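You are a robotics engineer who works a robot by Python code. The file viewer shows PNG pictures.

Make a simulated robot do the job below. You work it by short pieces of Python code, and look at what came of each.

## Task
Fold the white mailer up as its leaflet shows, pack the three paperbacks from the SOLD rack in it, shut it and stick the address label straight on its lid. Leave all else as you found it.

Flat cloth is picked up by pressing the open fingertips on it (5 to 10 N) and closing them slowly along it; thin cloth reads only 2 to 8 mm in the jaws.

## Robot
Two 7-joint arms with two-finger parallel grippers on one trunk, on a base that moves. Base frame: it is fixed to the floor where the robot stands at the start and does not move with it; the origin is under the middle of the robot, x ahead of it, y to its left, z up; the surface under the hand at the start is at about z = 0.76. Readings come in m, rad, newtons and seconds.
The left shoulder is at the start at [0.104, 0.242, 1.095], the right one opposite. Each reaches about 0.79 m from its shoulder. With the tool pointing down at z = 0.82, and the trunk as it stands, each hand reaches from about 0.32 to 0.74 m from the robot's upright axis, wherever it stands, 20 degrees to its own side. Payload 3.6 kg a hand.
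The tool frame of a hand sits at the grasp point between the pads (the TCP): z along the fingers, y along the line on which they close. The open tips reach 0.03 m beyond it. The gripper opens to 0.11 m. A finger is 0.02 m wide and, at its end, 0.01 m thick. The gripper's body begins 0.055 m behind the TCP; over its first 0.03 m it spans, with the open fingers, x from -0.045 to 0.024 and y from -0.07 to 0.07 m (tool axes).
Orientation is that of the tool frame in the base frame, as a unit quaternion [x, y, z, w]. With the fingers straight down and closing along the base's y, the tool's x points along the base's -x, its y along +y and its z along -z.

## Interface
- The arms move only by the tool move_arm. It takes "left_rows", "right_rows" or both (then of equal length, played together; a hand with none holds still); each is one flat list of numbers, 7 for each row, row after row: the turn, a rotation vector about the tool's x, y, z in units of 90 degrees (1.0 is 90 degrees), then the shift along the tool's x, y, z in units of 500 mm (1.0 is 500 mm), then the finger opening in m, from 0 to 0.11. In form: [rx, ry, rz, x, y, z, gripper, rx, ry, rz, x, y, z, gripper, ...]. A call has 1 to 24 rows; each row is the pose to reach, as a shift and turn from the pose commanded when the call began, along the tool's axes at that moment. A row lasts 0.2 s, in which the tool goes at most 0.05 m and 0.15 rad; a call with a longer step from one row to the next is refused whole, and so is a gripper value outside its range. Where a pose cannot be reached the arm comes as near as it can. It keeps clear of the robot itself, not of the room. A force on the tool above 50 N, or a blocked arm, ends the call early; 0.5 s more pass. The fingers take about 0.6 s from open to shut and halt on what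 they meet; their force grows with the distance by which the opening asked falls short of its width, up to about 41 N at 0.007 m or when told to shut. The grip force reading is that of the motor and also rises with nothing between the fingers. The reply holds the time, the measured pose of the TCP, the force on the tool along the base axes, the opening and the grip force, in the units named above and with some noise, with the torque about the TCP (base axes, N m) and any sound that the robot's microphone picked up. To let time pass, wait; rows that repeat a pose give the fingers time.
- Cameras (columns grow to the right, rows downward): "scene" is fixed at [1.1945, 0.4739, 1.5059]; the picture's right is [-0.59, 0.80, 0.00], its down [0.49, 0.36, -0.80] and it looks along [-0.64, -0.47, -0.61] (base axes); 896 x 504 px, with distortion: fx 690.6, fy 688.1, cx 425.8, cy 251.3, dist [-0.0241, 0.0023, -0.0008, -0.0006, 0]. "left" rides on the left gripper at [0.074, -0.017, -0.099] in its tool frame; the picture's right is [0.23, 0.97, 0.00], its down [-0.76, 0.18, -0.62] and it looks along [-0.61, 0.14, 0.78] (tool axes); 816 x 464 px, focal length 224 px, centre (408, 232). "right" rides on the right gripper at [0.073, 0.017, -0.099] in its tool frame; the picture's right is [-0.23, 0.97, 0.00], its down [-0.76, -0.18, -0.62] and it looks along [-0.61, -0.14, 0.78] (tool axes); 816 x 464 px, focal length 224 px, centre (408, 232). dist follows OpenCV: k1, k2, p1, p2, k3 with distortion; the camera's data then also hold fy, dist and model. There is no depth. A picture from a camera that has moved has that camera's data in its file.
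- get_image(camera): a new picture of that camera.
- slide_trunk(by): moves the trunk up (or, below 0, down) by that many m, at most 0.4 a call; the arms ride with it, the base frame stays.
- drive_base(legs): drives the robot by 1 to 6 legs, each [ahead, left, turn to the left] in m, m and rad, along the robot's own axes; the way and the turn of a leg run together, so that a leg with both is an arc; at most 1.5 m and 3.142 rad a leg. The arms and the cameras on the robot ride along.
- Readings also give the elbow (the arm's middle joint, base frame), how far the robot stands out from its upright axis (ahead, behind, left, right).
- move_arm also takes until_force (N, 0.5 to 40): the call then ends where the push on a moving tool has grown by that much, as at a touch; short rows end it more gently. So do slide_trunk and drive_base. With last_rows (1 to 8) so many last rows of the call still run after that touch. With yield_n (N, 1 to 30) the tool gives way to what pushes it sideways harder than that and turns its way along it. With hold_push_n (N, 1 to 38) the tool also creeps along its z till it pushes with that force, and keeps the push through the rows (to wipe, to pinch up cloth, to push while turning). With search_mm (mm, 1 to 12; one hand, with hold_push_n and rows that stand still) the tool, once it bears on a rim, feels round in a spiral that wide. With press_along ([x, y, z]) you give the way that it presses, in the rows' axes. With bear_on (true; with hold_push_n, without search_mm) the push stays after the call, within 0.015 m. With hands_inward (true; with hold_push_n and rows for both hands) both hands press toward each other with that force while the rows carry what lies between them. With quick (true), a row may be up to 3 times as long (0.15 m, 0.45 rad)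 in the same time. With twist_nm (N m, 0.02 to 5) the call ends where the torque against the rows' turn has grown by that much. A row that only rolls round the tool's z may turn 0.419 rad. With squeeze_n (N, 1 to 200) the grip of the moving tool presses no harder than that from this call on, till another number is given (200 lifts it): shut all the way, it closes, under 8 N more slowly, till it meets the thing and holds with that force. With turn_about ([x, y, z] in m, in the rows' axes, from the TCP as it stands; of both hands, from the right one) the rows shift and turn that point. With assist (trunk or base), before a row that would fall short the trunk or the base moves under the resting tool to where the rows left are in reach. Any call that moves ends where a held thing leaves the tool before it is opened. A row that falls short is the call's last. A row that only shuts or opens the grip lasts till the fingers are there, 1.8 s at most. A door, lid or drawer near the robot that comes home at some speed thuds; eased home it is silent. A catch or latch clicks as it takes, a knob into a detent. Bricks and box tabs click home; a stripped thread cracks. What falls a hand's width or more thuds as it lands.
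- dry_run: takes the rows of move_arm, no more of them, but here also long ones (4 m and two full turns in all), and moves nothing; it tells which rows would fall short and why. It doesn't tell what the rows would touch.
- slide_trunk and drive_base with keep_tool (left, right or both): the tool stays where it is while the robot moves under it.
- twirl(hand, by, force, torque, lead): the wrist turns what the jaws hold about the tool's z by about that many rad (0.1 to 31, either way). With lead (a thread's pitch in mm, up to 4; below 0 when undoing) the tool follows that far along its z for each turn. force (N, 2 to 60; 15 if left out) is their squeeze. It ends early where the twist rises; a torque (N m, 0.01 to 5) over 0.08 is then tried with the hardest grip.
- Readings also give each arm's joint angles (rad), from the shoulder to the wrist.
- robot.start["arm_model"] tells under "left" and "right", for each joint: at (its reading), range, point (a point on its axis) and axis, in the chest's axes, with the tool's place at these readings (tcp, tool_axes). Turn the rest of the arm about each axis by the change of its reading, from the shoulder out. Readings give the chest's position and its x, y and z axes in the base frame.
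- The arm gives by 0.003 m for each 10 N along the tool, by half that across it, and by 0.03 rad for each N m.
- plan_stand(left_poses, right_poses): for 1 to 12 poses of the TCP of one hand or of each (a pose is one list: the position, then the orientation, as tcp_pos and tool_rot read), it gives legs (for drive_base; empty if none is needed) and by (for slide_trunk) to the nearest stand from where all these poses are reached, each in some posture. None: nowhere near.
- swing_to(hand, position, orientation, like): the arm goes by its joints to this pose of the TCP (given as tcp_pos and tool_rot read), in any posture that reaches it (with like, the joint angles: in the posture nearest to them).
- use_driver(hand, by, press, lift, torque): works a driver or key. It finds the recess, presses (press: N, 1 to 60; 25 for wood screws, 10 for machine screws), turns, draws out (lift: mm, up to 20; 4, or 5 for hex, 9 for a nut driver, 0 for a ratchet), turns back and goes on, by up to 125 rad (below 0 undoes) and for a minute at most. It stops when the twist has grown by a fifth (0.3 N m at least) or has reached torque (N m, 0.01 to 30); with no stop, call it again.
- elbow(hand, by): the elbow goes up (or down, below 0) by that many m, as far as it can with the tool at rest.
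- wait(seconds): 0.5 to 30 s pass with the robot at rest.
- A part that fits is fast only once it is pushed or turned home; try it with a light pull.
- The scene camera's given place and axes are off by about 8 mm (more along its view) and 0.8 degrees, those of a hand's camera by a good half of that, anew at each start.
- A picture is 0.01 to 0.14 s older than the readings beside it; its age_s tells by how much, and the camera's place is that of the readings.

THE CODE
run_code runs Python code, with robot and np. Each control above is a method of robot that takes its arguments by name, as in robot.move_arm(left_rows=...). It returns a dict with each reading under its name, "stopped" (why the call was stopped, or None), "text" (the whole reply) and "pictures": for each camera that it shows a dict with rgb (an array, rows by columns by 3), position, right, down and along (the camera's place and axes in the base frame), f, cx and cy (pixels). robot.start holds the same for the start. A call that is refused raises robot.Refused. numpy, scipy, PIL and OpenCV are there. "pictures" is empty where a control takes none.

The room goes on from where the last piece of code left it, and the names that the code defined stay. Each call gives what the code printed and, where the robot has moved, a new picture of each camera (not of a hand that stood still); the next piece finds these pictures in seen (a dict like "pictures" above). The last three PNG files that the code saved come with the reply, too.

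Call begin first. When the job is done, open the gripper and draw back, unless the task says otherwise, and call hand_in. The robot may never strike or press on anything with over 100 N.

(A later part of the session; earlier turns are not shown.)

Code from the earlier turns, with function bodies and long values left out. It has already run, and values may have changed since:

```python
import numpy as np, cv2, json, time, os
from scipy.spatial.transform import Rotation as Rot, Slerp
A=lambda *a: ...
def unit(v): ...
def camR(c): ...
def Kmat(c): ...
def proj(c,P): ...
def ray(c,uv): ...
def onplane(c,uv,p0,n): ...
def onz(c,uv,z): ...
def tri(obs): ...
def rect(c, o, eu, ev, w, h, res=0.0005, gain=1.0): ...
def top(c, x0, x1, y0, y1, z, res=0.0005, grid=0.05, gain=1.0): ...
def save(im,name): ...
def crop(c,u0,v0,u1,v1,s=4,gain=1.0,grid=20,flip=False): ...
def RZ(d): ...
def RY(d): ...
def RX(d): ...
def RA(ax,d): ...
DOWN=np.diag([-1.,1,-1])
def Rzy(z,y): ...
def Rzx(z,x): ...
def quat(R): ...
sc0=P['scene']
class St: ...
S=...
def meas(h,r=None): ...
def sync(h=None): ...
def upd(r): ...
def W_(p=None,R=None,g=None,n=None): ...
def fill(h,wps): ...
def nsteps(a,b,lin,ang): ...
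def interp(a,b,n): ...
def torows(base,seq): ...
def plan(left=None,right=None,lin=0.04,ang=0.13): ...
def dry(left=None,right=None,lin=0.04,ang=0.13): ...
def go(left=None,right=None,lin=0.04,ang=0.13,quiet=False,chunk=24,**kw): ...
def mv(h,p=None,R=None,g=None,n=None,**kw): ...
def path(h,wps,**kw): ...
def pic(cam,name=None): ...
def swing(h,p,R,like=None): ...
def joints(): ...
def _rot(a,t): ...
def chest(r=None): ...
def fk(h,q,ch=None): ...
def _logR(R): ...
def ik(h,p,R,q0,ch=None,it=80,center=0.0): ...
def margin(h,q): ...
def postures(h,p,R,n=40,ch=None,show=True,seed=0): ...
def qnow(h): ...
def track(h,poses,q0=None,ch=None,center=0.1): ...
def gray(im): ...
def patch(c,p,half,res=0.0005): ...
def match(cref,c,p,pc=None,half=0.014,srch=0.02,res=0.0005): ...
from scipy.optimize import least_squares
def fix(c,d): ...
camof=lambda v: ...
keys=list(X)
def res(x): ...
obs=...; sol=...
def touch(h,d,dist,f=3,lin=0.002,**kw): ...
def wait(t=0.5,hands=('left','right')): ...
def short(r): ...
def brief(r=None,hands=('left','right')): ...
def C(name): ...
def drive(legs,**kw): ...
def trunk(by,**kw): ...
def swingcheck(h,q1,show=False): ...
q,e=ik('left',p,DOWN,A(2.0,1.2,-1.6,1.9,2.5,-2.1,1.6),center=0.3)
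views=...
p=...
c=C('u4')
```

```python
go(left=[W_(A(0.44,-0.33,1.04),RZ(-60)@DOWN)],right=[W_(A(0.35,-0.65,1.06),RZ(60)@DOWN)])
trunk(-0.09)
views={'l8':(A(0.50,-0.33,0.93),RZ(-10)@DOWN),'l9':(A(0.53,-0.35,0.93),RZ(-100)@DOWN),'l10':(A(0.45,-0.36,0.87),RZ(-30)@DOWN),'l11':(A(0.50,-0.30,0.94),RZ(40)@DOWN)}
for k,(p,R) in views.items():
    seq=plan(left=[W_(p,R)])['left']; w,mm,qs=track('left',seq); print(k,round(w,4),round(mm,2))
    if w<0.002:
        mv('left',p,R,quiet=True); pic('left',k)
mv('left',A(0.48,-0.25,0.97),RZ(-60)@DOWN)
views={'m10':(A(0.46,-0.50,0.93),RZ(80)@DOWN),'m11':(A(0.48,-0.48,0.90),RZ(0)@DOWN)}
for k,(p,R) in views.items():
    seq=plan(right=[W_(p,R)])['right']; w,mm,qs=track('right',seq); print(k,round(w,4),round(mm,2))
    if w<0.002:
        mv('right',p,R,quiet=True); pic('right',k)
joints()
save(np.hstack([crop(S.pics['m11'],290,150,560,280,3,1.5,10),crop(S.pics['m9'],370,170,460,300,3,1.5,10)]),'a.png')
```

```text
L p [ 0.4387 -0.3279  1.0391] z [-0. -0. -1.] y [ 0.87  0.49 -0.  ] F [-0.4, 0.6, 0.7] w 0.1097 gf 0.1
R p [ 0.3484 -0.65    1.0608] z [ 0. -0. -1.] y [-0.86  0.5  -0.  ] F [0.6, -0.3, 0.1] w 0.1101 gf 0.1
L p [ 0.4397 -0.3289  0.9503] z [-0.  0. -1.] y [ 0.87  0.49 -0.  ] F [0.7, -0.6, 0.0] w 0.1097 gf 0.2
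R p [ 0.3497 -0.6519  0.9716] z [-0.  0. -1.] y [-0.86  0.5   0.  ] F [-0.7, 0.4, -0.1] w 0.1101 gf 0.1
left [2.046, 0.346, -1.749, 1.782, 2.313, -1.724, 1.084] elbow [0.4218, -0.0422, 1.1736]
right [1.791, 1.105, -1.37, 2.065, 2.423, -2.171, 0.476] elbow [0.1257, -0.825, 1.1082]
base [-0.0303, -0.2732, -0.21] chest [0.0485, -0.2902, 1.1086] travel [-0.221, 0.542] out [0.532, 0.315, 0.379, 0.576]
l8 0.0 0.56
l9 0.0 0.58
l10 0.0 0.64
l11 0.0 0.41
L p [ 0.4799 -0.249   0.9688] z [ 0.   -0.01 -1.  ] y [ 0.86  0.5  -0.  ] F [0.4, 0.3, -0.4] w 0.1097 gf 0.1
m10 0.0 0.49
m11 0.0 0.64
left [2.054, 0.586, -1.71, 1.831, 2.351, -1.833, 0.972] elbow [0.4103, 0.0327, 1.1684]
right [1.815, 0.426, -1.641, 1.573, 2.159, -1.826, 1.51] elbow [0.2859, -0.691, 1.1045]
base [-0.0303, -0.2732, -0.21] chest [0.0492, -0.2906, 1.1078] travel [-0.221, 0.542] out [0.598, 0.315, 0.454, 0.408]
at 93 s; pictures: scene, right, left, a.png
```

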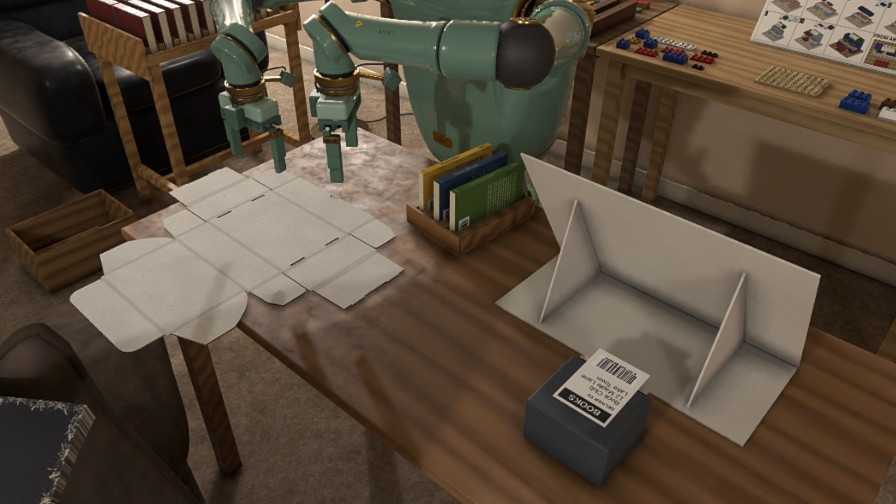

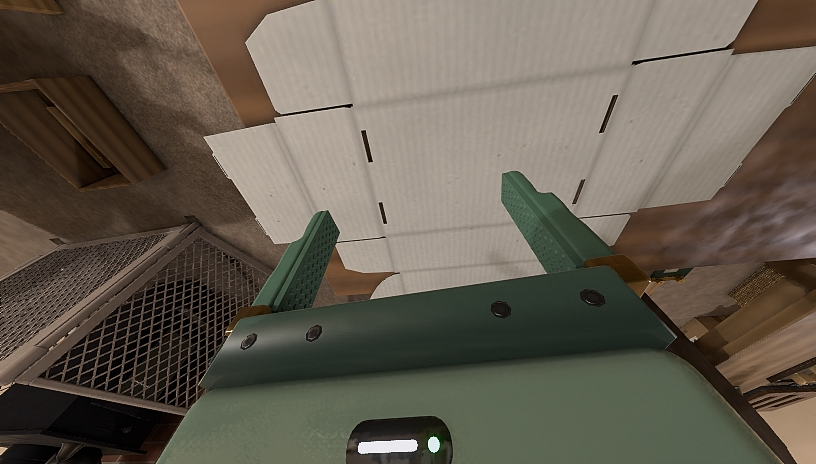

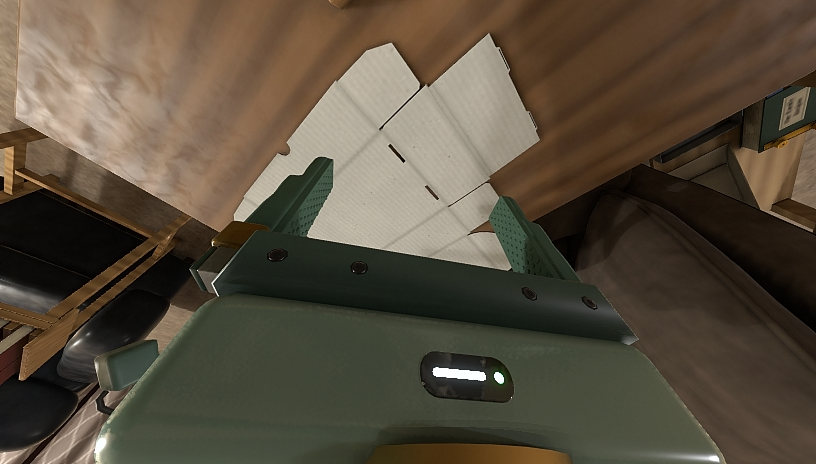

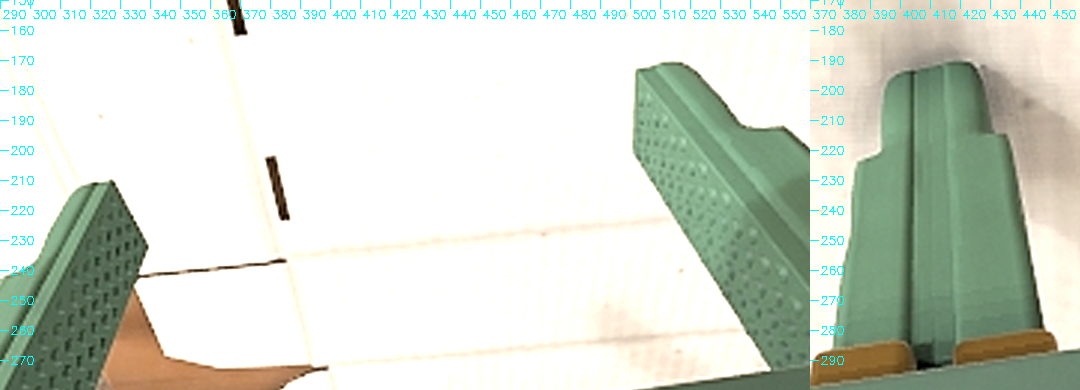

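```python
save(np.vstack([np.hstack([crop(S.pics['m11'],305,195,355,245,10,1.2,5),crop(S.pics['m11'],485,160,535,210,10,1.2,5)]),np.hstack([crop(S.pics['l10'],300,145,350,195,10,1.3,5),crop(S.pics['l10'],475,185,525,235,10,1.3,5)])]),'a.png')
```

```text
at 93 s; pictures: a.png
```

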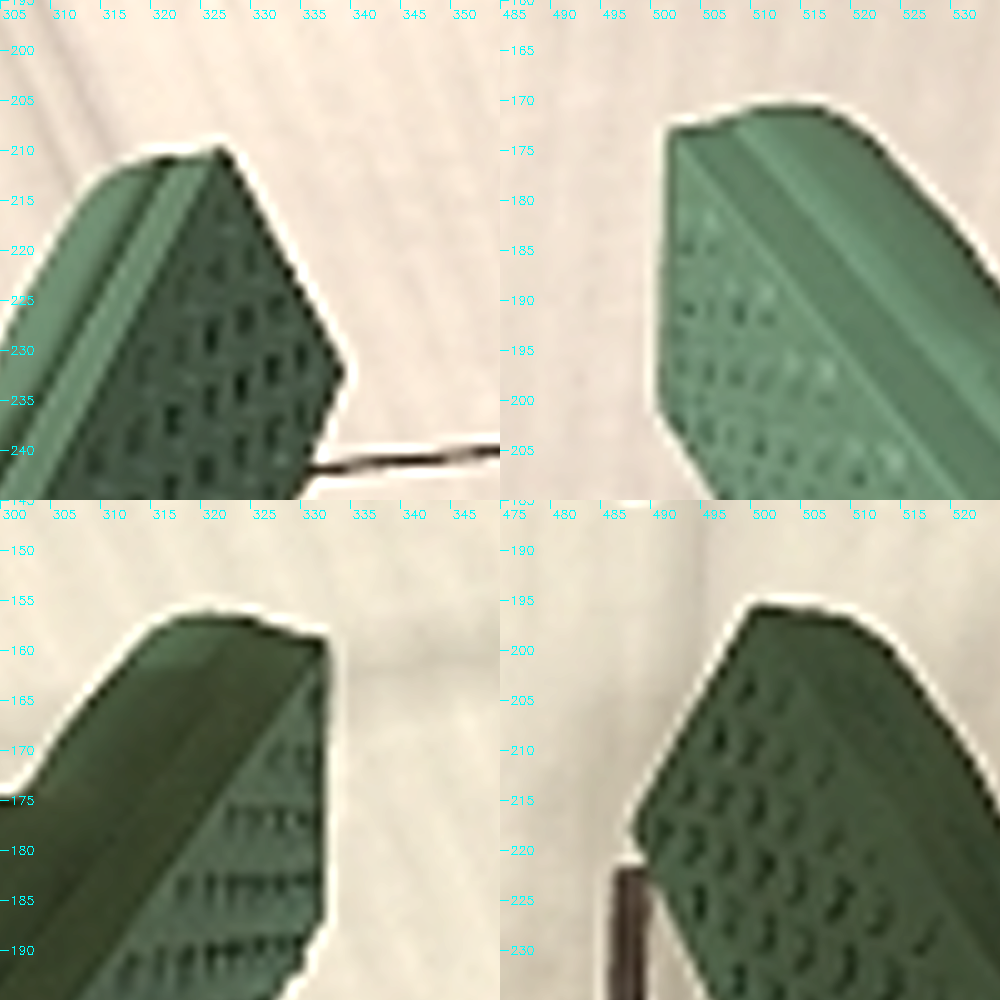

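```python
S.mount={}
for h in ('right','left'):
    Ts=[];Rs=[]
    for i in range(4):
        r=robot.get_image(camera=h); c=r['pictures'][h]
        if h+'_tcp_pos' not in r: r=robot.wait(seconds=0.5)
        p,R=meas(h,r); Ts.append(R.T@(c['position']-p)); Rs.append(R.T@camR(c))
        print(h,p,c['position'],Ts[-1])
    Rm=Rot.from_matrix(np.array(Rs)).mean().as_matrix()
    S.mount[h]=dict(position=np.mean(Ts,0),right=Rm[:,0],down=Rm[:,1],along=Rm[:,2],f=c['f'],cx=c['cx'],cy=c['cy']); print(Rm)
tipobs={'right':[((1,-1),(327,209.2)),((-1,-1),(339.7,232.3)),((1,1),(501.6,172.8)),((-1,1),(500.6,201.2))],
        'left':[((1,-1),(332.9,158.7)),((-1,-1),(332.6,187.2)),((1,1),(500.2,195.2)),((-1,1),(487.8,218))]}
vs=['m1','m2','m3','m4','m5','m6','m7','m8','m9','m10','m11','l4','l5','l6','l7','l8','l9','l10','l11','s0']
def res2(x):
    cal={'right':x[:6],'scene':x[6:12],'left':x[12:18]}; w,zt=x[18:20]
    Pts=dict(zip(keys,x[20:].reshape(-1,3)))
    cs={v:fix(S.pics[v],cal[camof(v)]) for v in vs}
    r=[(proj(cs[v],Pts[k])[0]-uv)/0.8 for k,v,uv in obs]
    for h in tipobs:
        cm=fix(S.mount[h],cal[h])
        r+=[(proj(cm,A(s[0]*w/2,s[1]*0.055,zt))[0]-uv)/0.3 for s,uv in tipobs[h]]
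    zz=np.array([Pts[k][2] for k in keys if k.startswith(('slot','c'))])
    return np.r_[np.concatenate(r),x[:3]/0.008,x[3:6]/0.004,x[6:9]/0.014,x[9:12]/0.008,x[12:15]/0.008,x[15:18]/0.004,(zz-(0.7928-zt))/0.001]
x=np.r_[S.cal['right'],S.cal['scene'],np.zeros(6),0.02,0.03,sol.x[12:]]
for it in range(3):
    X=dict(zip(keys,x[20:].reshape(-1,3))); cs={v:C(v) for v in vs}; obs=[]
    for k,p in X.items():
        p=p.copy(); p[2]=0.7928-x[19] if it else 0.767
        obs.append((k,'m2',proj(cs['m2'],p)[0]))
        for v in vs:
            if v=='m2': continue
            uv,s=match(cs['m2'],cs[v],p,srch=0.012 if it==0 else 0.006)
            if s>0.92: obs.append((k,v,uv))
    s2=least_squares(res2,x,loss='soft_l1'); x=s2.x
    S.cal.update(right=x[:6],scene=x[6:12],left=x[12:18])
    rr=res2(x)[:2*len(obs)].reshape(-1,2)*0.8; print(len(obs),'rms',np.sqrt((rr**2).mean()),x[:20])
print(res2(x)[2*len(obs):2*len(obs)+16]*0.3)
for v in vs: print(v,np.round(np.median([r for r,o in zip(rr,obs) if o[1]==v],0),2),end='; ')
X=dict(zip(keys,x[20:].reshape(-1,3)))
for k,p in X.items(): print(k,p)
```

```text
right [ 0.4812 -0.478   0.8972] [ 0.4071 -0.4623  0.9979] [ 0.0742  0.0159 -0.1006]
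right [ 0.4811 -0.478   0.8971] [ 0.408  -0.462   0.9977] [ 0.0732  0.0162 -0.1005]
right [ 0.4812 -0.478   0.8971] [ 0.408  -0.462   0.9976] [ 0.0733  0.0162 -0.1004]
right [ 0.4812 -0.478   0.8971] [ 0.408  -0.462   0.9976] [ 0.0733  0.0162 -0.1004]
[[-0.2302 -0.7599 -0.6079]
 [ 0.9731 -0.1802 -0.1433]
 [-0.0007 -0.6246  0.7809]]
left [ 0.48   -0.2491  0.9686] [ 0.428  -0.1959  1.0665] [ 0.0718 -0.0182 -0.0982]
left [ 0.4801 -0.2491  0.9686] [ 0.428  -0.1959  1.0665] [ 0.0718 -0.0183 -0.0982]
left [ 0.48   -0.2491  0.9686] [ 0.428  -0.1959  1.0665] [ 0.0718 -0.0182 -0.0982]
left [ 0.48   -0.2491  0.9686] [ 0.428  -0.1959  1.0665] [ 0.0718 -0.0182 -0.0982]
[[ 0.2268 -0.7605 -0.6085]
 [ 0.9739  0.1756  0.1436]
 [-0.0023 -0.6252  0.7805]]
162 rms 1.4226265169337562 [-0.0003  0.001   0.0012 -0.003  -0.0011 -0.003   0.0108 -0.0203  0.0005 -0.001  -0.0016 -0.0067 -0.0127 -0.0065 -0.0001 -0.0042  0.007  -0.0076  0.0197
  0.0234]
194 rms 0.8226215238201229 [-0.0004  0.0004  0.0023 -0.0028 -0.0014 -0.0025  0.0107 -0.0199  0.0027 -0.0018 -0.0014 -0.004  -0.012  -0.0096 -0.0024 -0.0036  0.0073 -0.008   0.0197
  0.0234]
189 rms 0.8095887286377674 [ 0.0004  0.0004  0.0025 -0.0028 -0.0009 -0.0028  0.0109 -0.019   0.0013 -0.003  -0.0016 -0.0035 -0.0114 -0.0093 -0.0017 -0.0036  0.0076 -0.0083  0.0197
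  0.023 ]
[ 2.2292  0.3867  1.8242 -0.0633 -0.2643  0.0435  0.0964 -0.1924  0.0902 -0.2847 -0.0695 -0.1249  0.4868 -0.5763 -0.119  -0.0836]
m1 [-0.01  0.21]; m2 [ 0.44 -0.36]; m3 [ 0.22 -0.41]; m4 [ 0.12 -0.63]; m5 [0.12 0.65]; m6 [-0.58  0.23]; m7 [-1.62 -0.27]; m8 [-0.88  0.17]; m9 [-0.6  -0.05]; m10 [0.62 0.58]; m11 [0.4  0.24]; l4 [ 0.01 -0.14]; l5 [ 0.83 -0.76]; l6 [-0.05  0.64]; l7 [-0.74 -0.06]; l8 [ 1.03 -0.42]; l9 [-0.26  0.75]; l10 [-0.27  1.53]; l11 [-0.44  0.67]; s0 [0.06 0.02]; slotFL [ 0.4891 -0.2878  0.7683]
slotBL [ 0.5702 -0.2945  0.768 ]
slotFR [ 0.467  -0.5248  0.7666]
slotBR [ 0.5476 -0.5301  0.7676]
notch [ 0.3765 -0.3976  0.7671]
fwL [ 0.3784 -0.2743  0.7686]
fwR [ 0.3561 -0.5168  0.7656]
earFL1 [ 0.3935 -0.228   0.7793]
earFL2 [ 0.4062 -0.2058  0.767 ]
earFR1 [ 0.3571 -0.5594  0.7684]
earFR2 [ 0.3667 -0.5879  0.7674]
inL1 [ 0.471  -0.1345  0.7691]
inR1 [ 0.4211 -0.6805  0.7675]
inR2 [ 0.5679 -0.6983  0.7698]
cFL [ 0.452  -0.2811  0.7675]
cFR [ 0.4304 -0.5234  0.766 ]
earBL [ 0.6159 -0.2265  0.7681]
cutFL [ 0.4582 -0.2065  0.7686]
cutFR [ 0.4214 -0.5973  0.7659]
at 98 s; pictures: scene
```

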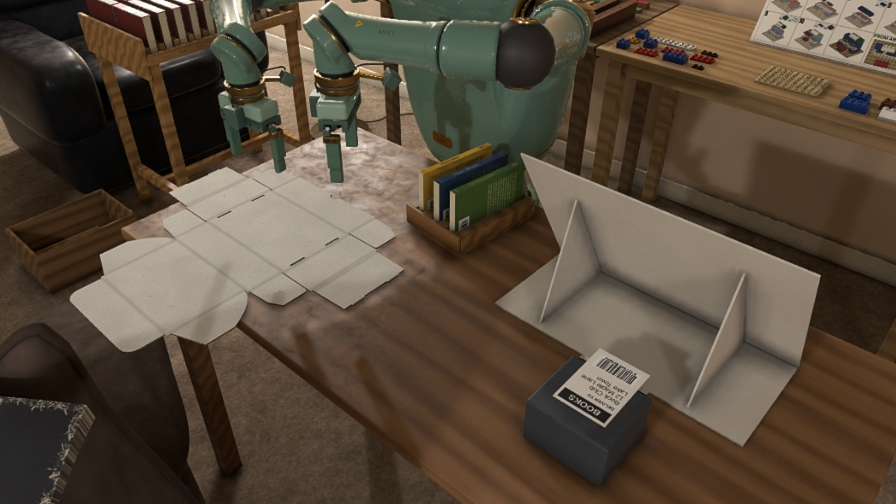

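```python
S.mount['right']['position']=A(0.0732,0.017,-0.099); S.mount['left']['position']=A(0.0737,-0.017,-0.099)
def fix(c,d):
    R=camR(c); R2=R@Rot.from_rotvec(d[:3]).as_matrix(); o=dict(c)
    o['position']=c['position']+R@d[3:6]; o['right'],o['down'],o['along']=R2.T
    if len(d)>6:
        o['f']=c['f']*(1+d[6])
        if 'fy' in c: o['fy']=c['fy']*(1+d[6])
    return o
nk=len(keys); hv=[v for v in vs if v!='s0']
byv={v:([keys.index(o[0]) for o in obs if o[1]==v],np.array([o[2] for o in obs if o[1]==v])) for v in vs}
def res3(x):
    cal={'right':x[:7],'scene':x[7:14],'left':x[14:21]}; w,zt,gp=x[21:24]
    Pts=x[24:24+3*nk].reshape(-1,3); dv=x[24+3*nk:].reshape(-1,3)
    r=[]
    for v in vs:
        c=fix(S.pics[v],cal[camof(v)])
        if v!='s0': c['position']=c['position']+dv[hv.index(v)]
        if len(byv[v][0]): r.append(((proj(c,Pts[byv[v][0]])-byv[v][1])/0.5).ravel())
    for h in tipobs:
        cm=fix(S.mount[h],cal[h])
        r+=[(proj(cm,A(s[0]*w/2,s[1]*gp/2,zt))[0]-uv)/0.3 for s,uv in tipobs[h]]
    pri=np.r_[[0.008]*3,[0.004]*3,0.01]; pris=np.r_[[0.014]*3,[0.008]*3,0.005]
    return np.r_[np.concatenate(r),x[:7]/pri,x[7:14]/pris,x[14:21]/pri,(Pts[:,2]-(0.7928-zt))/0.0015,dv.ravel()/0.001,(gp-0.11)/0.001]
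x3=np.r_[x[:6],0,x[6:12],0,x[12:18],0,0.02,0.026,0.11,x[20:],np.zeros(3*len(hv))]
s3=least_squares(res3,x3,loss='soft_l1'); x3=s3.x
print(x3[:7],x3[7:14],x3[14:21],x3[21:24],sep='\n')
rr=res3(x3); print('rms',np.sqrt((rr[:2*len(obs)]**2).mean())*0.5, rr[2*len(obs):2*len(obs)+16]*0.3)
print(dict(zip(hv,np.round(x3[24+3*nk:].reshape(-1,3)*1000,1).tolist())))
for k,p in zip(keys,x3[24:24+3*nk].reshape(-1,3)): print(k,p)
```

```text
[-0.0006  0.0031  0.0002 -0.0034 -0.0024 -0.0013  0.0009]
[ 0.0094 -0.0187  0.0033 -0.003  -0.0017 -0.0022 -0.0011]
[-0.0085 -0.0034 -0.0009 -0.0062  0.0069 -0.0054 -0.0044]
[0.0198 0.0264 0.1114]
rms 0.3306239042321247 [ 0.1156  0.3053 -0.138   0.003  -0.0372 -0.0406  0.1869 -0.1048  0.1954 -0.0403 -0.0704 -0.0284  0.0437 -0.2605 -0.4703  0.019 ]
{'m1': [0.1, -0.9, -1.0], 'm2': [-0.6, 0.4, 0.0], 'm3': [-0.2, 0.3, -1.0], 'm4': [0.2, 0.9, -0.7], 'm5': [0.1, 0.3, 0.6], 'm6': [0.5, 0.5, -0.4], 'm7': [-1.7, -1.3, 0.4], 'm8': [-0.2, -1.5, -0.5], 'm9': [-0.6, -0.9, 0.7], 'm10': [-0.4, 1.3, 0.4], 'm11': [0.7, 0.6, -0.9], 'l4': [0.1, -0.2, 0.7], 'l5': [-0.0, 1.0, 0.2], 'l6': [0.7, -1.3, 0.6], 'l7': [-0.5, -0.3, 0.5], 'l8': [-0.8, 1.6, 0.8], 'l9': [0.5, -1.0, 0.4], 'l10': [1.3, -0.8, 1.0], 'l11': [0.4, 0.9, 0.0]}
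slotFL [ 0.489  -0.2881  0.7662]
slotBL [ 0.5697 -0.2947  0.7661]
slotFR [ 0.4665 -0.524   0.7659]
slotBR [ 0.5474 -0.5295  0.766 ]
notch [ 0.3767 -0.3981  0.7658]
fwL [ 0.379  -0.2756  0.7654]
fwR [ 0.3567 -0.5162  0.7657]
earFL1 [ 0.3923 -0.2248  0.7664]
earFL2 [ 0.4057 -0.2065  0.7661]
earFR1 [ 0.3579 -0.559   0.7677]
earFR2 [ 0.3676 -0.5873  0.7665]
inL1 [ 0.471  -0.1345  0.7665]
inR1 [ 0.4219 -0.6788  0.7665]
inR2 [ 0.5691 -0.699   0.7663]
cFL [ 0.4516 -0.2815  0.7655]
cFR [ 0.4303 -0.5226  0.7658]
earBL [ 0.6154 -0.2265  0.7664]
cutFL [ 0.458  -0.207   0.7662]
cutFR [ 0.4216 -0.5959  0.7656]
at 98 s; pictures: none, as the robot has not moved
```

```python
S.cal.update(right=x3[:7],scene=x3[7:14],left=x3[14:21]); TIP=0.0264; ZT=0.7910-TIP; ZC=0.7928-TIP
S.dv=dict(zip(hv,x3[24+3*nk:].reshape(-1,3)))
def C(name):
    c=fix(S.pics[name],S.cal[camof(name)])
    if name in S.dv: c['position']=c['position']+S.dv[name]
    return c
def cam(h,name=None):
    c=pic(h,name); return fix(c,S.cal[h])
class Fr:
    def __init__(s,x,y,deg,z=None):
        s.o=A(x,y,ZT if z is None else z); s.deg=deg; s.R=RZ(deg)
    def p(s,a,b,h=0.0): return s.o+s.R@A(a,b,h)
    def v(s,a,b,h=0.0): return s.R@A(a,b,h)
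    def inv(s,P): return (np.array(P)-s.o)@s.R
B=Fr(0.5182,-0.4091,-5.3)
def topB(c,a0,a1,b0,b1,h=0.0018,res=0.0004,grid=0.02,gain=1.0,F=None):
    F=F or B
    im=rect(c,F.p(a1,b1,h),F.v(0,-1),F.v(-1,0),b1-b0,a1-a0,res,gain).copy()
    if grid:
        As=np.arange(np.ceil(a0/grid-1e-6)*grid,a1+1e-6,grid); Bs=np.arange(np.ceil(b0/grid-1e-6)*grid,b1+1e-6,grid)
        for a in As:
            v=int(round((a1-a)/res)); cv2.putText(im,'%d'%round(a*1000),(2,v+4),0,0.42,(0,120,255),1)
            for b in Bs: cv2.drawMarker(im,(int(round((b1-b)/res)),v),(0,120,255),0,5,1)
        for b in Bs: cv2.putText(im,'%d'%round(b*1000),(int(round((b1-b)/res))-10,12),0,0.42,(0,120,255),1)
    return im
save(topB(C('m2'),-0.17,0.17,-0.30,0.30),'a.png')
save(topB(C('m7'),0.02,0.40,-0.30,0.30),'b.png')
save(topB(C('m6'),-0.17,0.40,-0.14,0.30,res=0.0005),'c.png')
```

```text
at 98 s; pictures: a.png, b.png, c.png
```

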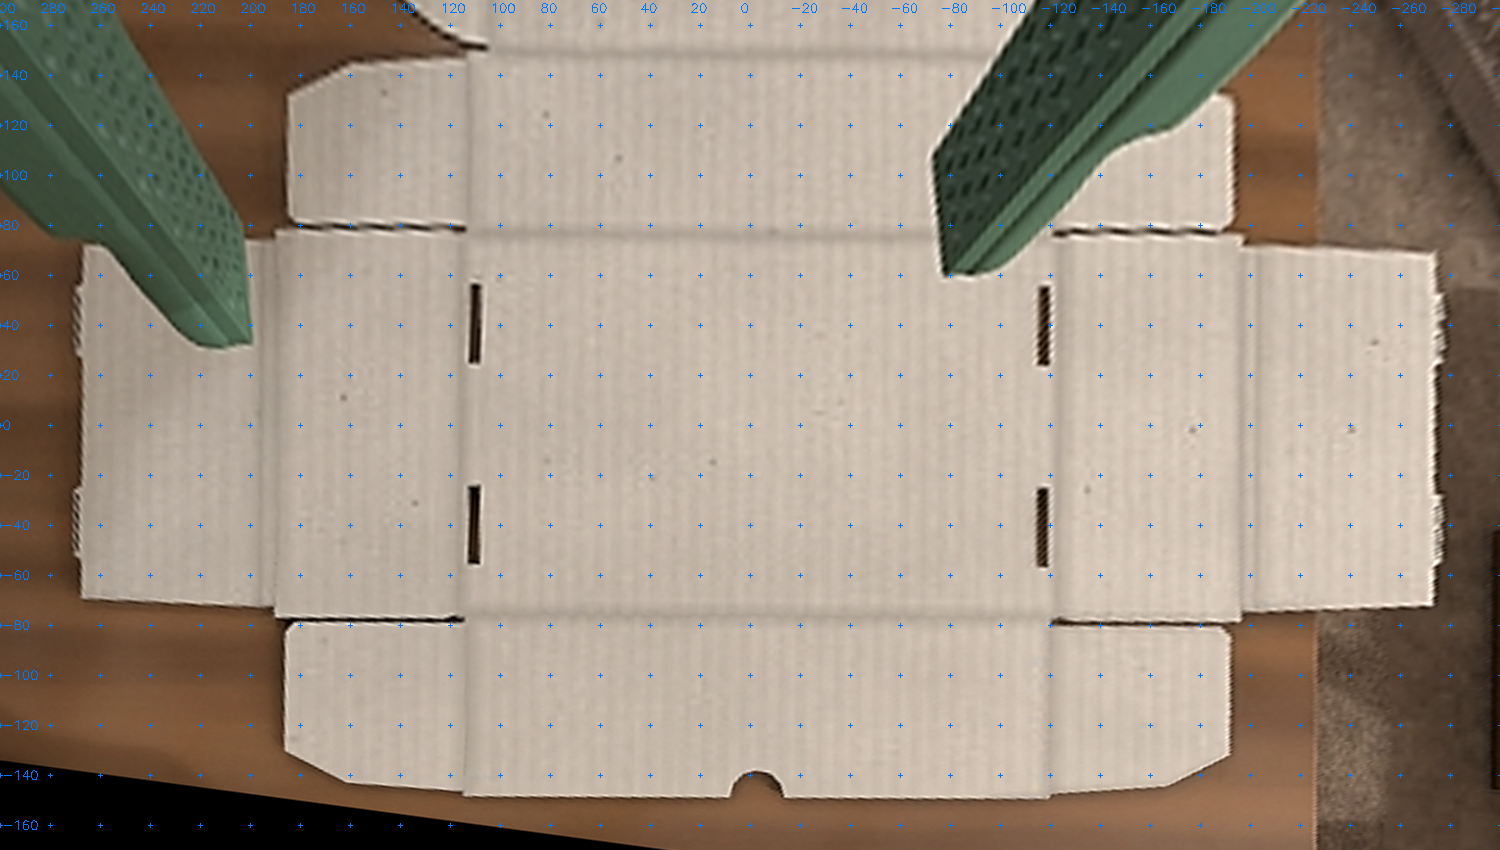

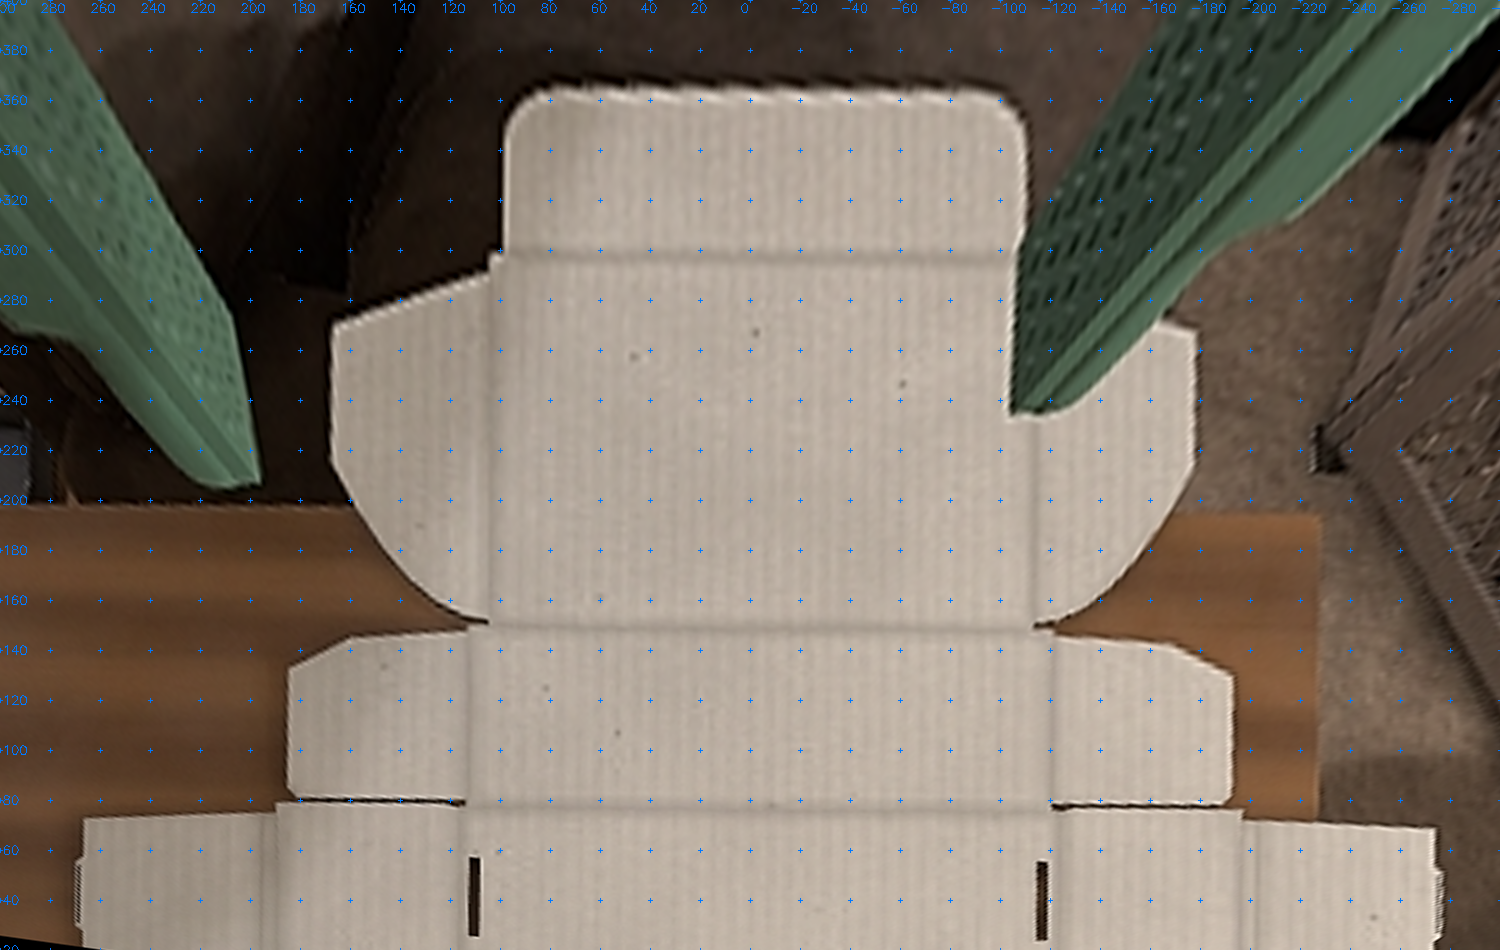

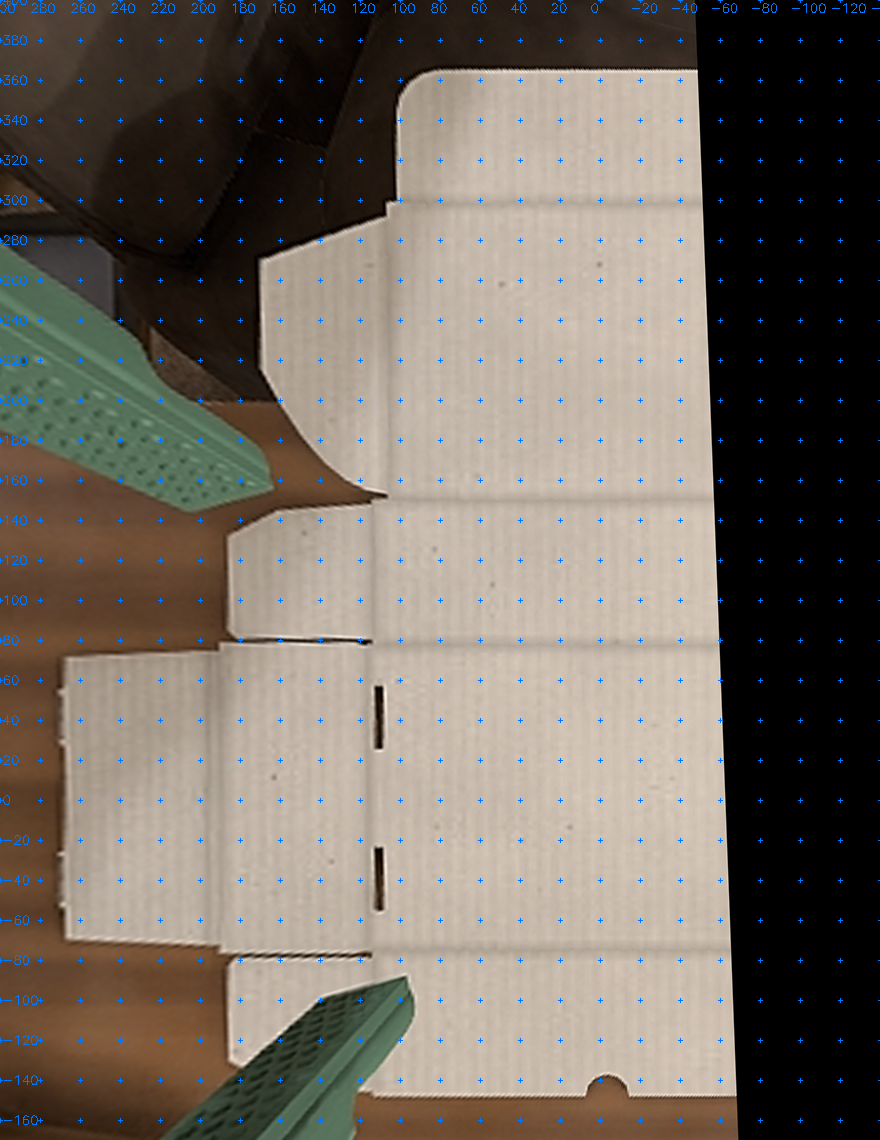

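```python
o=B.p(0.0005,-0.0035); B=Fr(o[0],o[1],-5.42)
def RB(yaw,F=None): return RZ((F or B).deg+yaw)@DOWN
def tcp_for(P,R,pt): return P-R@np.array(pt,float)
def bear(h,f,n=4):
    p,R=S.cmd[h]
    r=upd(robot.move_arm(**{h+'_rows':torows((p,R),[(p,R,S.g[h])]*n)},hold_push_n=f,bear_on=True)); sync(h); brief(r,(h,)); return r
RL=RB(-90); PL=B.p(0.03,0.085,0.0018)
RR=RA(B.v(0,1),-3)@RB(90); padR=A(0,0.055,TIP)
wl=[W_(tcp_for(PL+A(0,0,0.06),RL,(0,0,TIP)),RL,0.0),W_(tcp_for(PL+A(0,0,0.012),RL,(0,0,TIP)),RL,0.0)]
wr=[W_(tcp_for(B.p(-0.156,-0.06,0.07),RR,padR),RR,0.11),W_(tcp_for(B.p(-0.156,-0.06,0.012),RR,padR),RR,0.11)]
r=dry(left=wl,right=wr)
if 'every row' in r['text']:
    go(right=wr[:1]); go(left=wl[:1]); go(left=wl[1:],right=wr[1:],lin=0.015)
    touch('left',(0,0,-1),0.02,f=4)
    bear('left',14)
    touch('right',(0,0,-1),0.02,f=3)
    wait(0.5); joints()
    p,R=meas('right'); print('pad in B',B.inv(p+R@padR))
```

```text
dry: every row is in reach
R p [ 0.4107 -0.4627  0.8606] z [ 0.06 -0.01 -1.  ] y [-0.99  0.09 -0.06] F [-0.3, -0.3, -0.2] w 0.1101 gf 0.0
L p [ 0.5574 -0.3289  0.8519] z [-0. -0. -1.] y [ 1.   -0.09 -0.  ] F [-0.2, 0.0, -0.5] w 0.0 gf 31.6
L p [ 0.557  -0.3313  0.805 ] z [-0.   -0.01 -1.  ] y [ 1.   -0.09  0.  ] F [0.3, 0.6, -0.1] w 0.0 gf 31.7
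R p [ 0.4124 -0.462   0.8038] z [ 0.05 -0.01 -1.  ] y [-0.99  0.09 -0.06] F [0.7, -0.5, -1.4] w 0.1101 gf 0.1
L p [ 0.5573 -0.3322  0.7932] z [-0. -0. -1.] y [ 1.   -0.09  0.  ] F [0.7, -0.2, 2.3] w 0.0 gf 31.9
    stopped in row 8 (left hand): the force on the tool changed by as much as was asked; the commanded pose now lies on the row's line, as far along as the tool got
L p [ 0.556  -0.3318  0.7931] z [ 0.01 -0.01 -1.  ] y [ 1.   -0.09  0.01] F [-0.9, -0.3, 15.2] w 0.0 gf 32.4
R p [ 0.4104 -0.4619  0.7947] z [ 0.05 -0.01 -1.  ] y [-0.99  0.09 -0.06] F [-1.2, 0.1, 0.3] w 0.1101 gf 0.0
    stopped in row 7 (right hand): the force on the tool changed by as much as was asked; the commanded pose now lies on the row's line, as far along as the tool got
L p [ 0.5561 -0.3318  0.7931] z [ 0.   -0.01 -1.  ] y [ 1.   -0.09  0.  ] F [-1.1, 0.4, 14.2] w 0.0 gf 32.0
R p [ 0.4104 -0.4619  0.7948] z [ 0.05 -0.01 -1.  ] y [-0.99  0.1  -0.06] F [1.1, -0.2, 0.2] w 0.1101 gf 0.1
left [1.562, 0.229, -1.588, 1.185, 1.897, -1.695, 0.038] elbow [0.419, -0.0792, 1.0317]
right [1.395, 0.503, -1.475, 1.848, 1.754, -1.885, 0.248] elbow [0.2497, -0.7054, 0.9935]
base [-0.0303, -0.2732, -0.21] chest [0.0478, -0.2894, 1.1095] travel [-0.222, 0.541] out [0.645, 0.315, 0.35, 0.427]
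pad in B [-0.1563 -0.0593  0.0008]
at 109 s; pictures: scene, right, left
```

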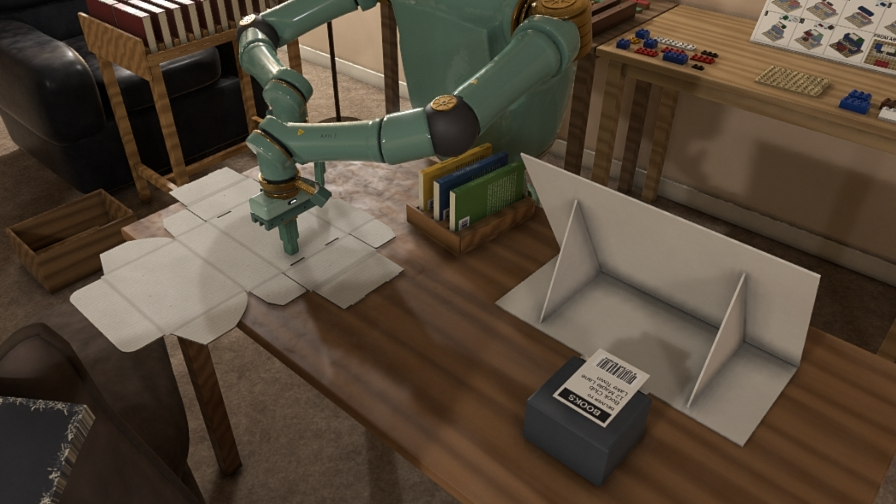

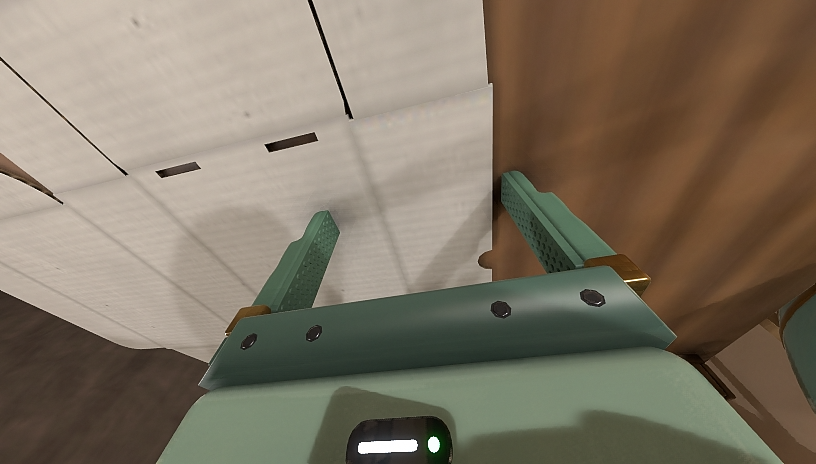

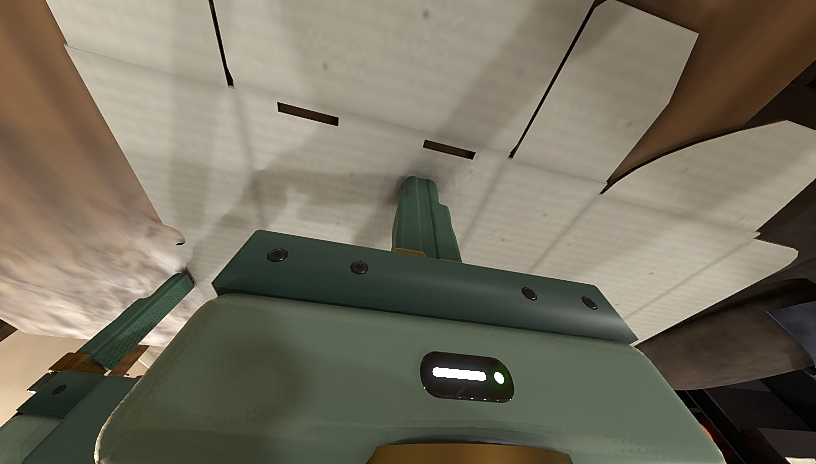

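```python
def step(h,d,R=None,still=3,pt=(0,0,0),F=None,show=True,g=None):
    p,R0=S.cmd[h]; R=R0 if R is None else R; pt=np.array(pt,float)
    p1=p+R0@pt+np.array(d)-R@pt
    r=go(**{h:[W_(p1,R,g),W_(None,None,None,still)]},quiet=True,lin=0.01)
    F=F or B
    pm,Rm=meas(h); f=np.array(r[h+'_force'])@F.R
    if show: print('cmd',np.round(F.inv(p1+R@pt)*1000,1),'meas',np.round(F.inv(pm+Rm@pt)*1000,1),'F',np.round(f,1))
    return f
f=step('right',A(0,0,-0.0005),pt=padR)
for i in range(3):
    if f[2]<1.2: f=step('right',A(0,0,-0.0003),pt=padR)
f=step('right',B.v(0.004,0),pt=padR)
for i in range(10):
    f=step('right',B.v(0.0007,0),pt=padR)
    if f[0]<-5: break
print(S.r['text'])
```

```text
cmd [-156.3  -59.4    0.2] meas [-156.3  -59.4    0.8] F [-0.1  0.4  0. ]
cmd [-156.3  -59.4   -0.1] meas [-156.3  -59.5    0.8] F [0.7 0.7 0.6]
cmd [-156.3  -59.4   -0.4] meas [-156.3  -59.3    0.7] F [0.7 0.2 3.3]
cmd [-152.3  -59.4   -0.4] meas [-150.7  -59.2   -0.8] F [-0.7 -0.6  0.7]
cmd [-151.6  -59.4   -0.4] meas [-150.1  -57.9   -0.8] F [-0.3 -0.  -0.7]
cmd [-150.9  -59.4   -0.4] meas [-150.1  -57.9   -0.8] F [-0.2  0.5  0.3]
cmd [-150.2  -59.4   -0.4] meas [-150.1  -58.6   -0.1] F [-2.1 -0.5 -0.5]
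cmd [-149.5  -59.4   -0.4] meas [-149.9  -59.     0.2] F [-2.5 -0.7 -0.1]
cmd [-148.8  -59.4   -0.4] meas [-149.3  -59.     0.5] F [-3.6  0.2 -0.1]
cmd [-148.1  -59.4   -0.4] meas [-148.3  -60.9   -0.1] F [-5.7 -1.4 -0.5]
time_s: 117.7
left_tcp_pos: [0.5563, -0.3318, 0.7931]
left_tool_rot: [0.736, 0.677, 0.002, 0.004]
left_force: [2.2, 1.6, 13.0]
left_mean force: [1.37, 0.97, 13.94]
left_still pressing with: 14
left_ft_torque: [0.05, -0.05, 0.04]
left_grip_width: 0.0
left_gripper_force: 31.5
left_joint angles: [1.562, 0.229, -1.59, 1.185, 1.895, -1.695, 0.042]
left_elbow: [0.419, -0.0792, 1.0317]
right_tcp_pos: [0.4183, -0.464, 0.7938]
right_tool_rot: [-0.674, 0.738, -0.021, 0.016]
right_force: [-5.8, -0.9, -0.5]
right_mean force: [-4.73, -1.08, -0.36]
right_ft_torque: [-0.02, 0.19, 0.08]
right_grip_width: 0.11
right_gripper_force: 0.1
right_joint angles: [1.398, 0.49, -1.47, 1.812, 1.761, -1.885, 0.22]
right_elbow: [0.253, -0.704, 0.9906]
right joints allow a turn about the tool's z of: [2.793, -3.316]
trunk travel left (down, up): [-0.222, 0.541]
robot x, y, heading: [-0.0303, -0.2732, -0.21]
stands out: [0.645, 0.315, 0.349, 0.424]
chest position: [0.0476, -0.2895, 1.1095]
chest axes: [[0.9533, -0.2013, -0.2252], [0.2066, 0.9784, 0.0002], [0.2203, -0.0468, 0.9743]]
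at 118 s; pictures: scene, right
```

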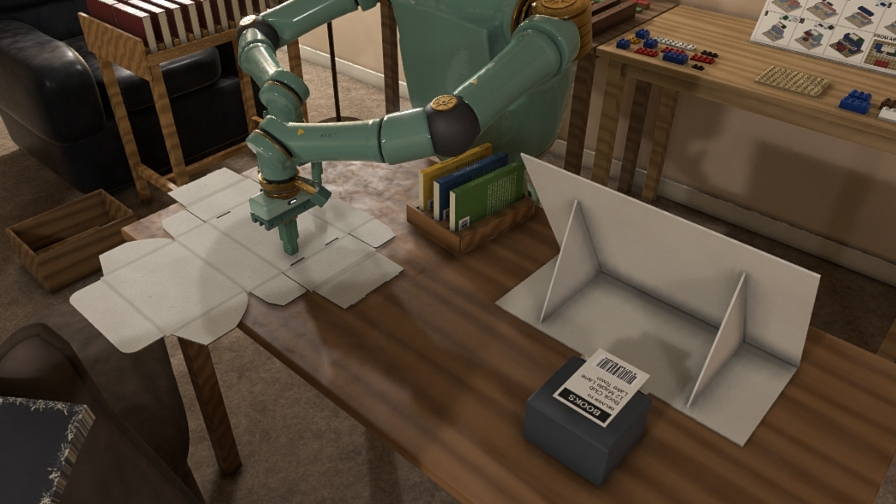

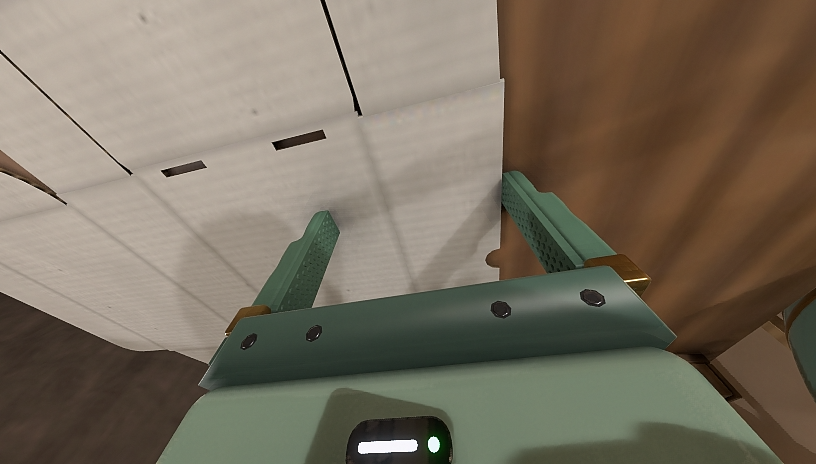

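```python
def padpos(h,pt,F=None):
    p,R=S.cmd[h]; return (F or B).inv(p+R@np.array(pt))
def stepto(h,abh,pt,F=None,**kw):
    F=F or B; p,R=S.cmd[h]
    return step(h,F.p(*abh)-(p+R@np.array(pt)),pt=pt,F=F,**kw)
rad=0.0722
for th in (2,5,9,14,20):
    t=np.radians(th)
    f=stepto('right',(-0.076-rad*np.cos(t),-0.0594,-0.0004+rad*np.sin(t)),padR)
    fr=-f[0]*np.cos(t)+f[2]*np.sin(t); print('   th',th,'radial',round(fr,1),'tang',round(f[0]*np.sin(t)+f[2]*np.cos(t),1))
    rad+=np.clip((fr-4)*0.00015,-0.0005,0.0005)
```

```text
cmd [-148.2  -59.4    2.1] meas [-148.6  -61.1    0.9] F [-3.   0.3  0.1]
   th 2 radial 3.0 tang -0.0
cmd [-147.8  -59.4    5.9] meas [-145.6  -59.     5.6] F [ 0.2 -0.1 -0.4]
   th 5 radial -0.2 tang -0.4
cmd [-146.7  -59.4   10.8] meas [-144.3  -60.    10.3] F [0.6 0.3 0.6]
   th 9 radial -0.5 tang 0.7
cmd [-144.9  -59.4   16.8] meas [-143.4  -59.9   15.8] F [-0.3 -0.5  0.9]
   th 14 radial 0.5 tang 0.8
cmd [-142.3  -59.4   23.7] meas [-140.3  -60.9   22.6] F [-0.3 -0.4  0.3]
   th 20 radial 0.3 tang 0.2
at 122 s; pictures: scene, right
```

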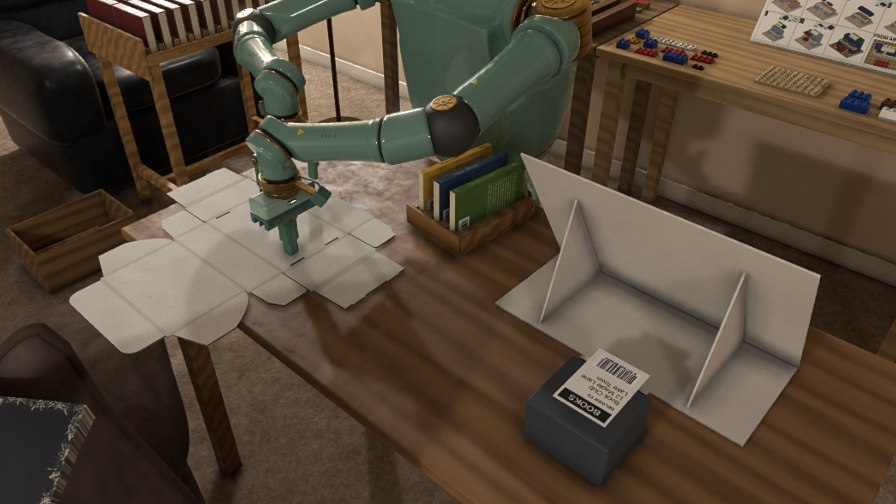

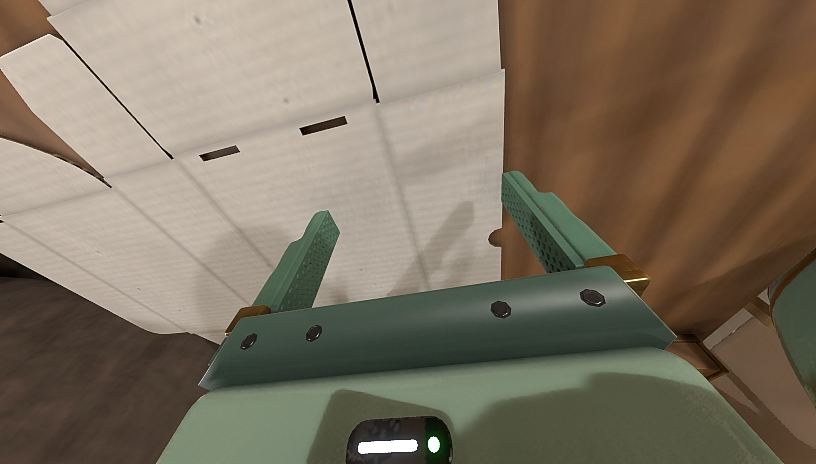

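```python
save(np.hstack([topB(cam('right'),-0.17,0.10,-0.22,0.10),topB(cam('left'),-0.17,0.10,-0.10,0.22)]),'a.png')
c=cam('scene'); save(np.hstack([crop(sc0,240,150,420,320,4),crop(c,240,150,420,320,4)]),'b.png')
```

```text
at 122 s; pictures: a.png, b.png
```

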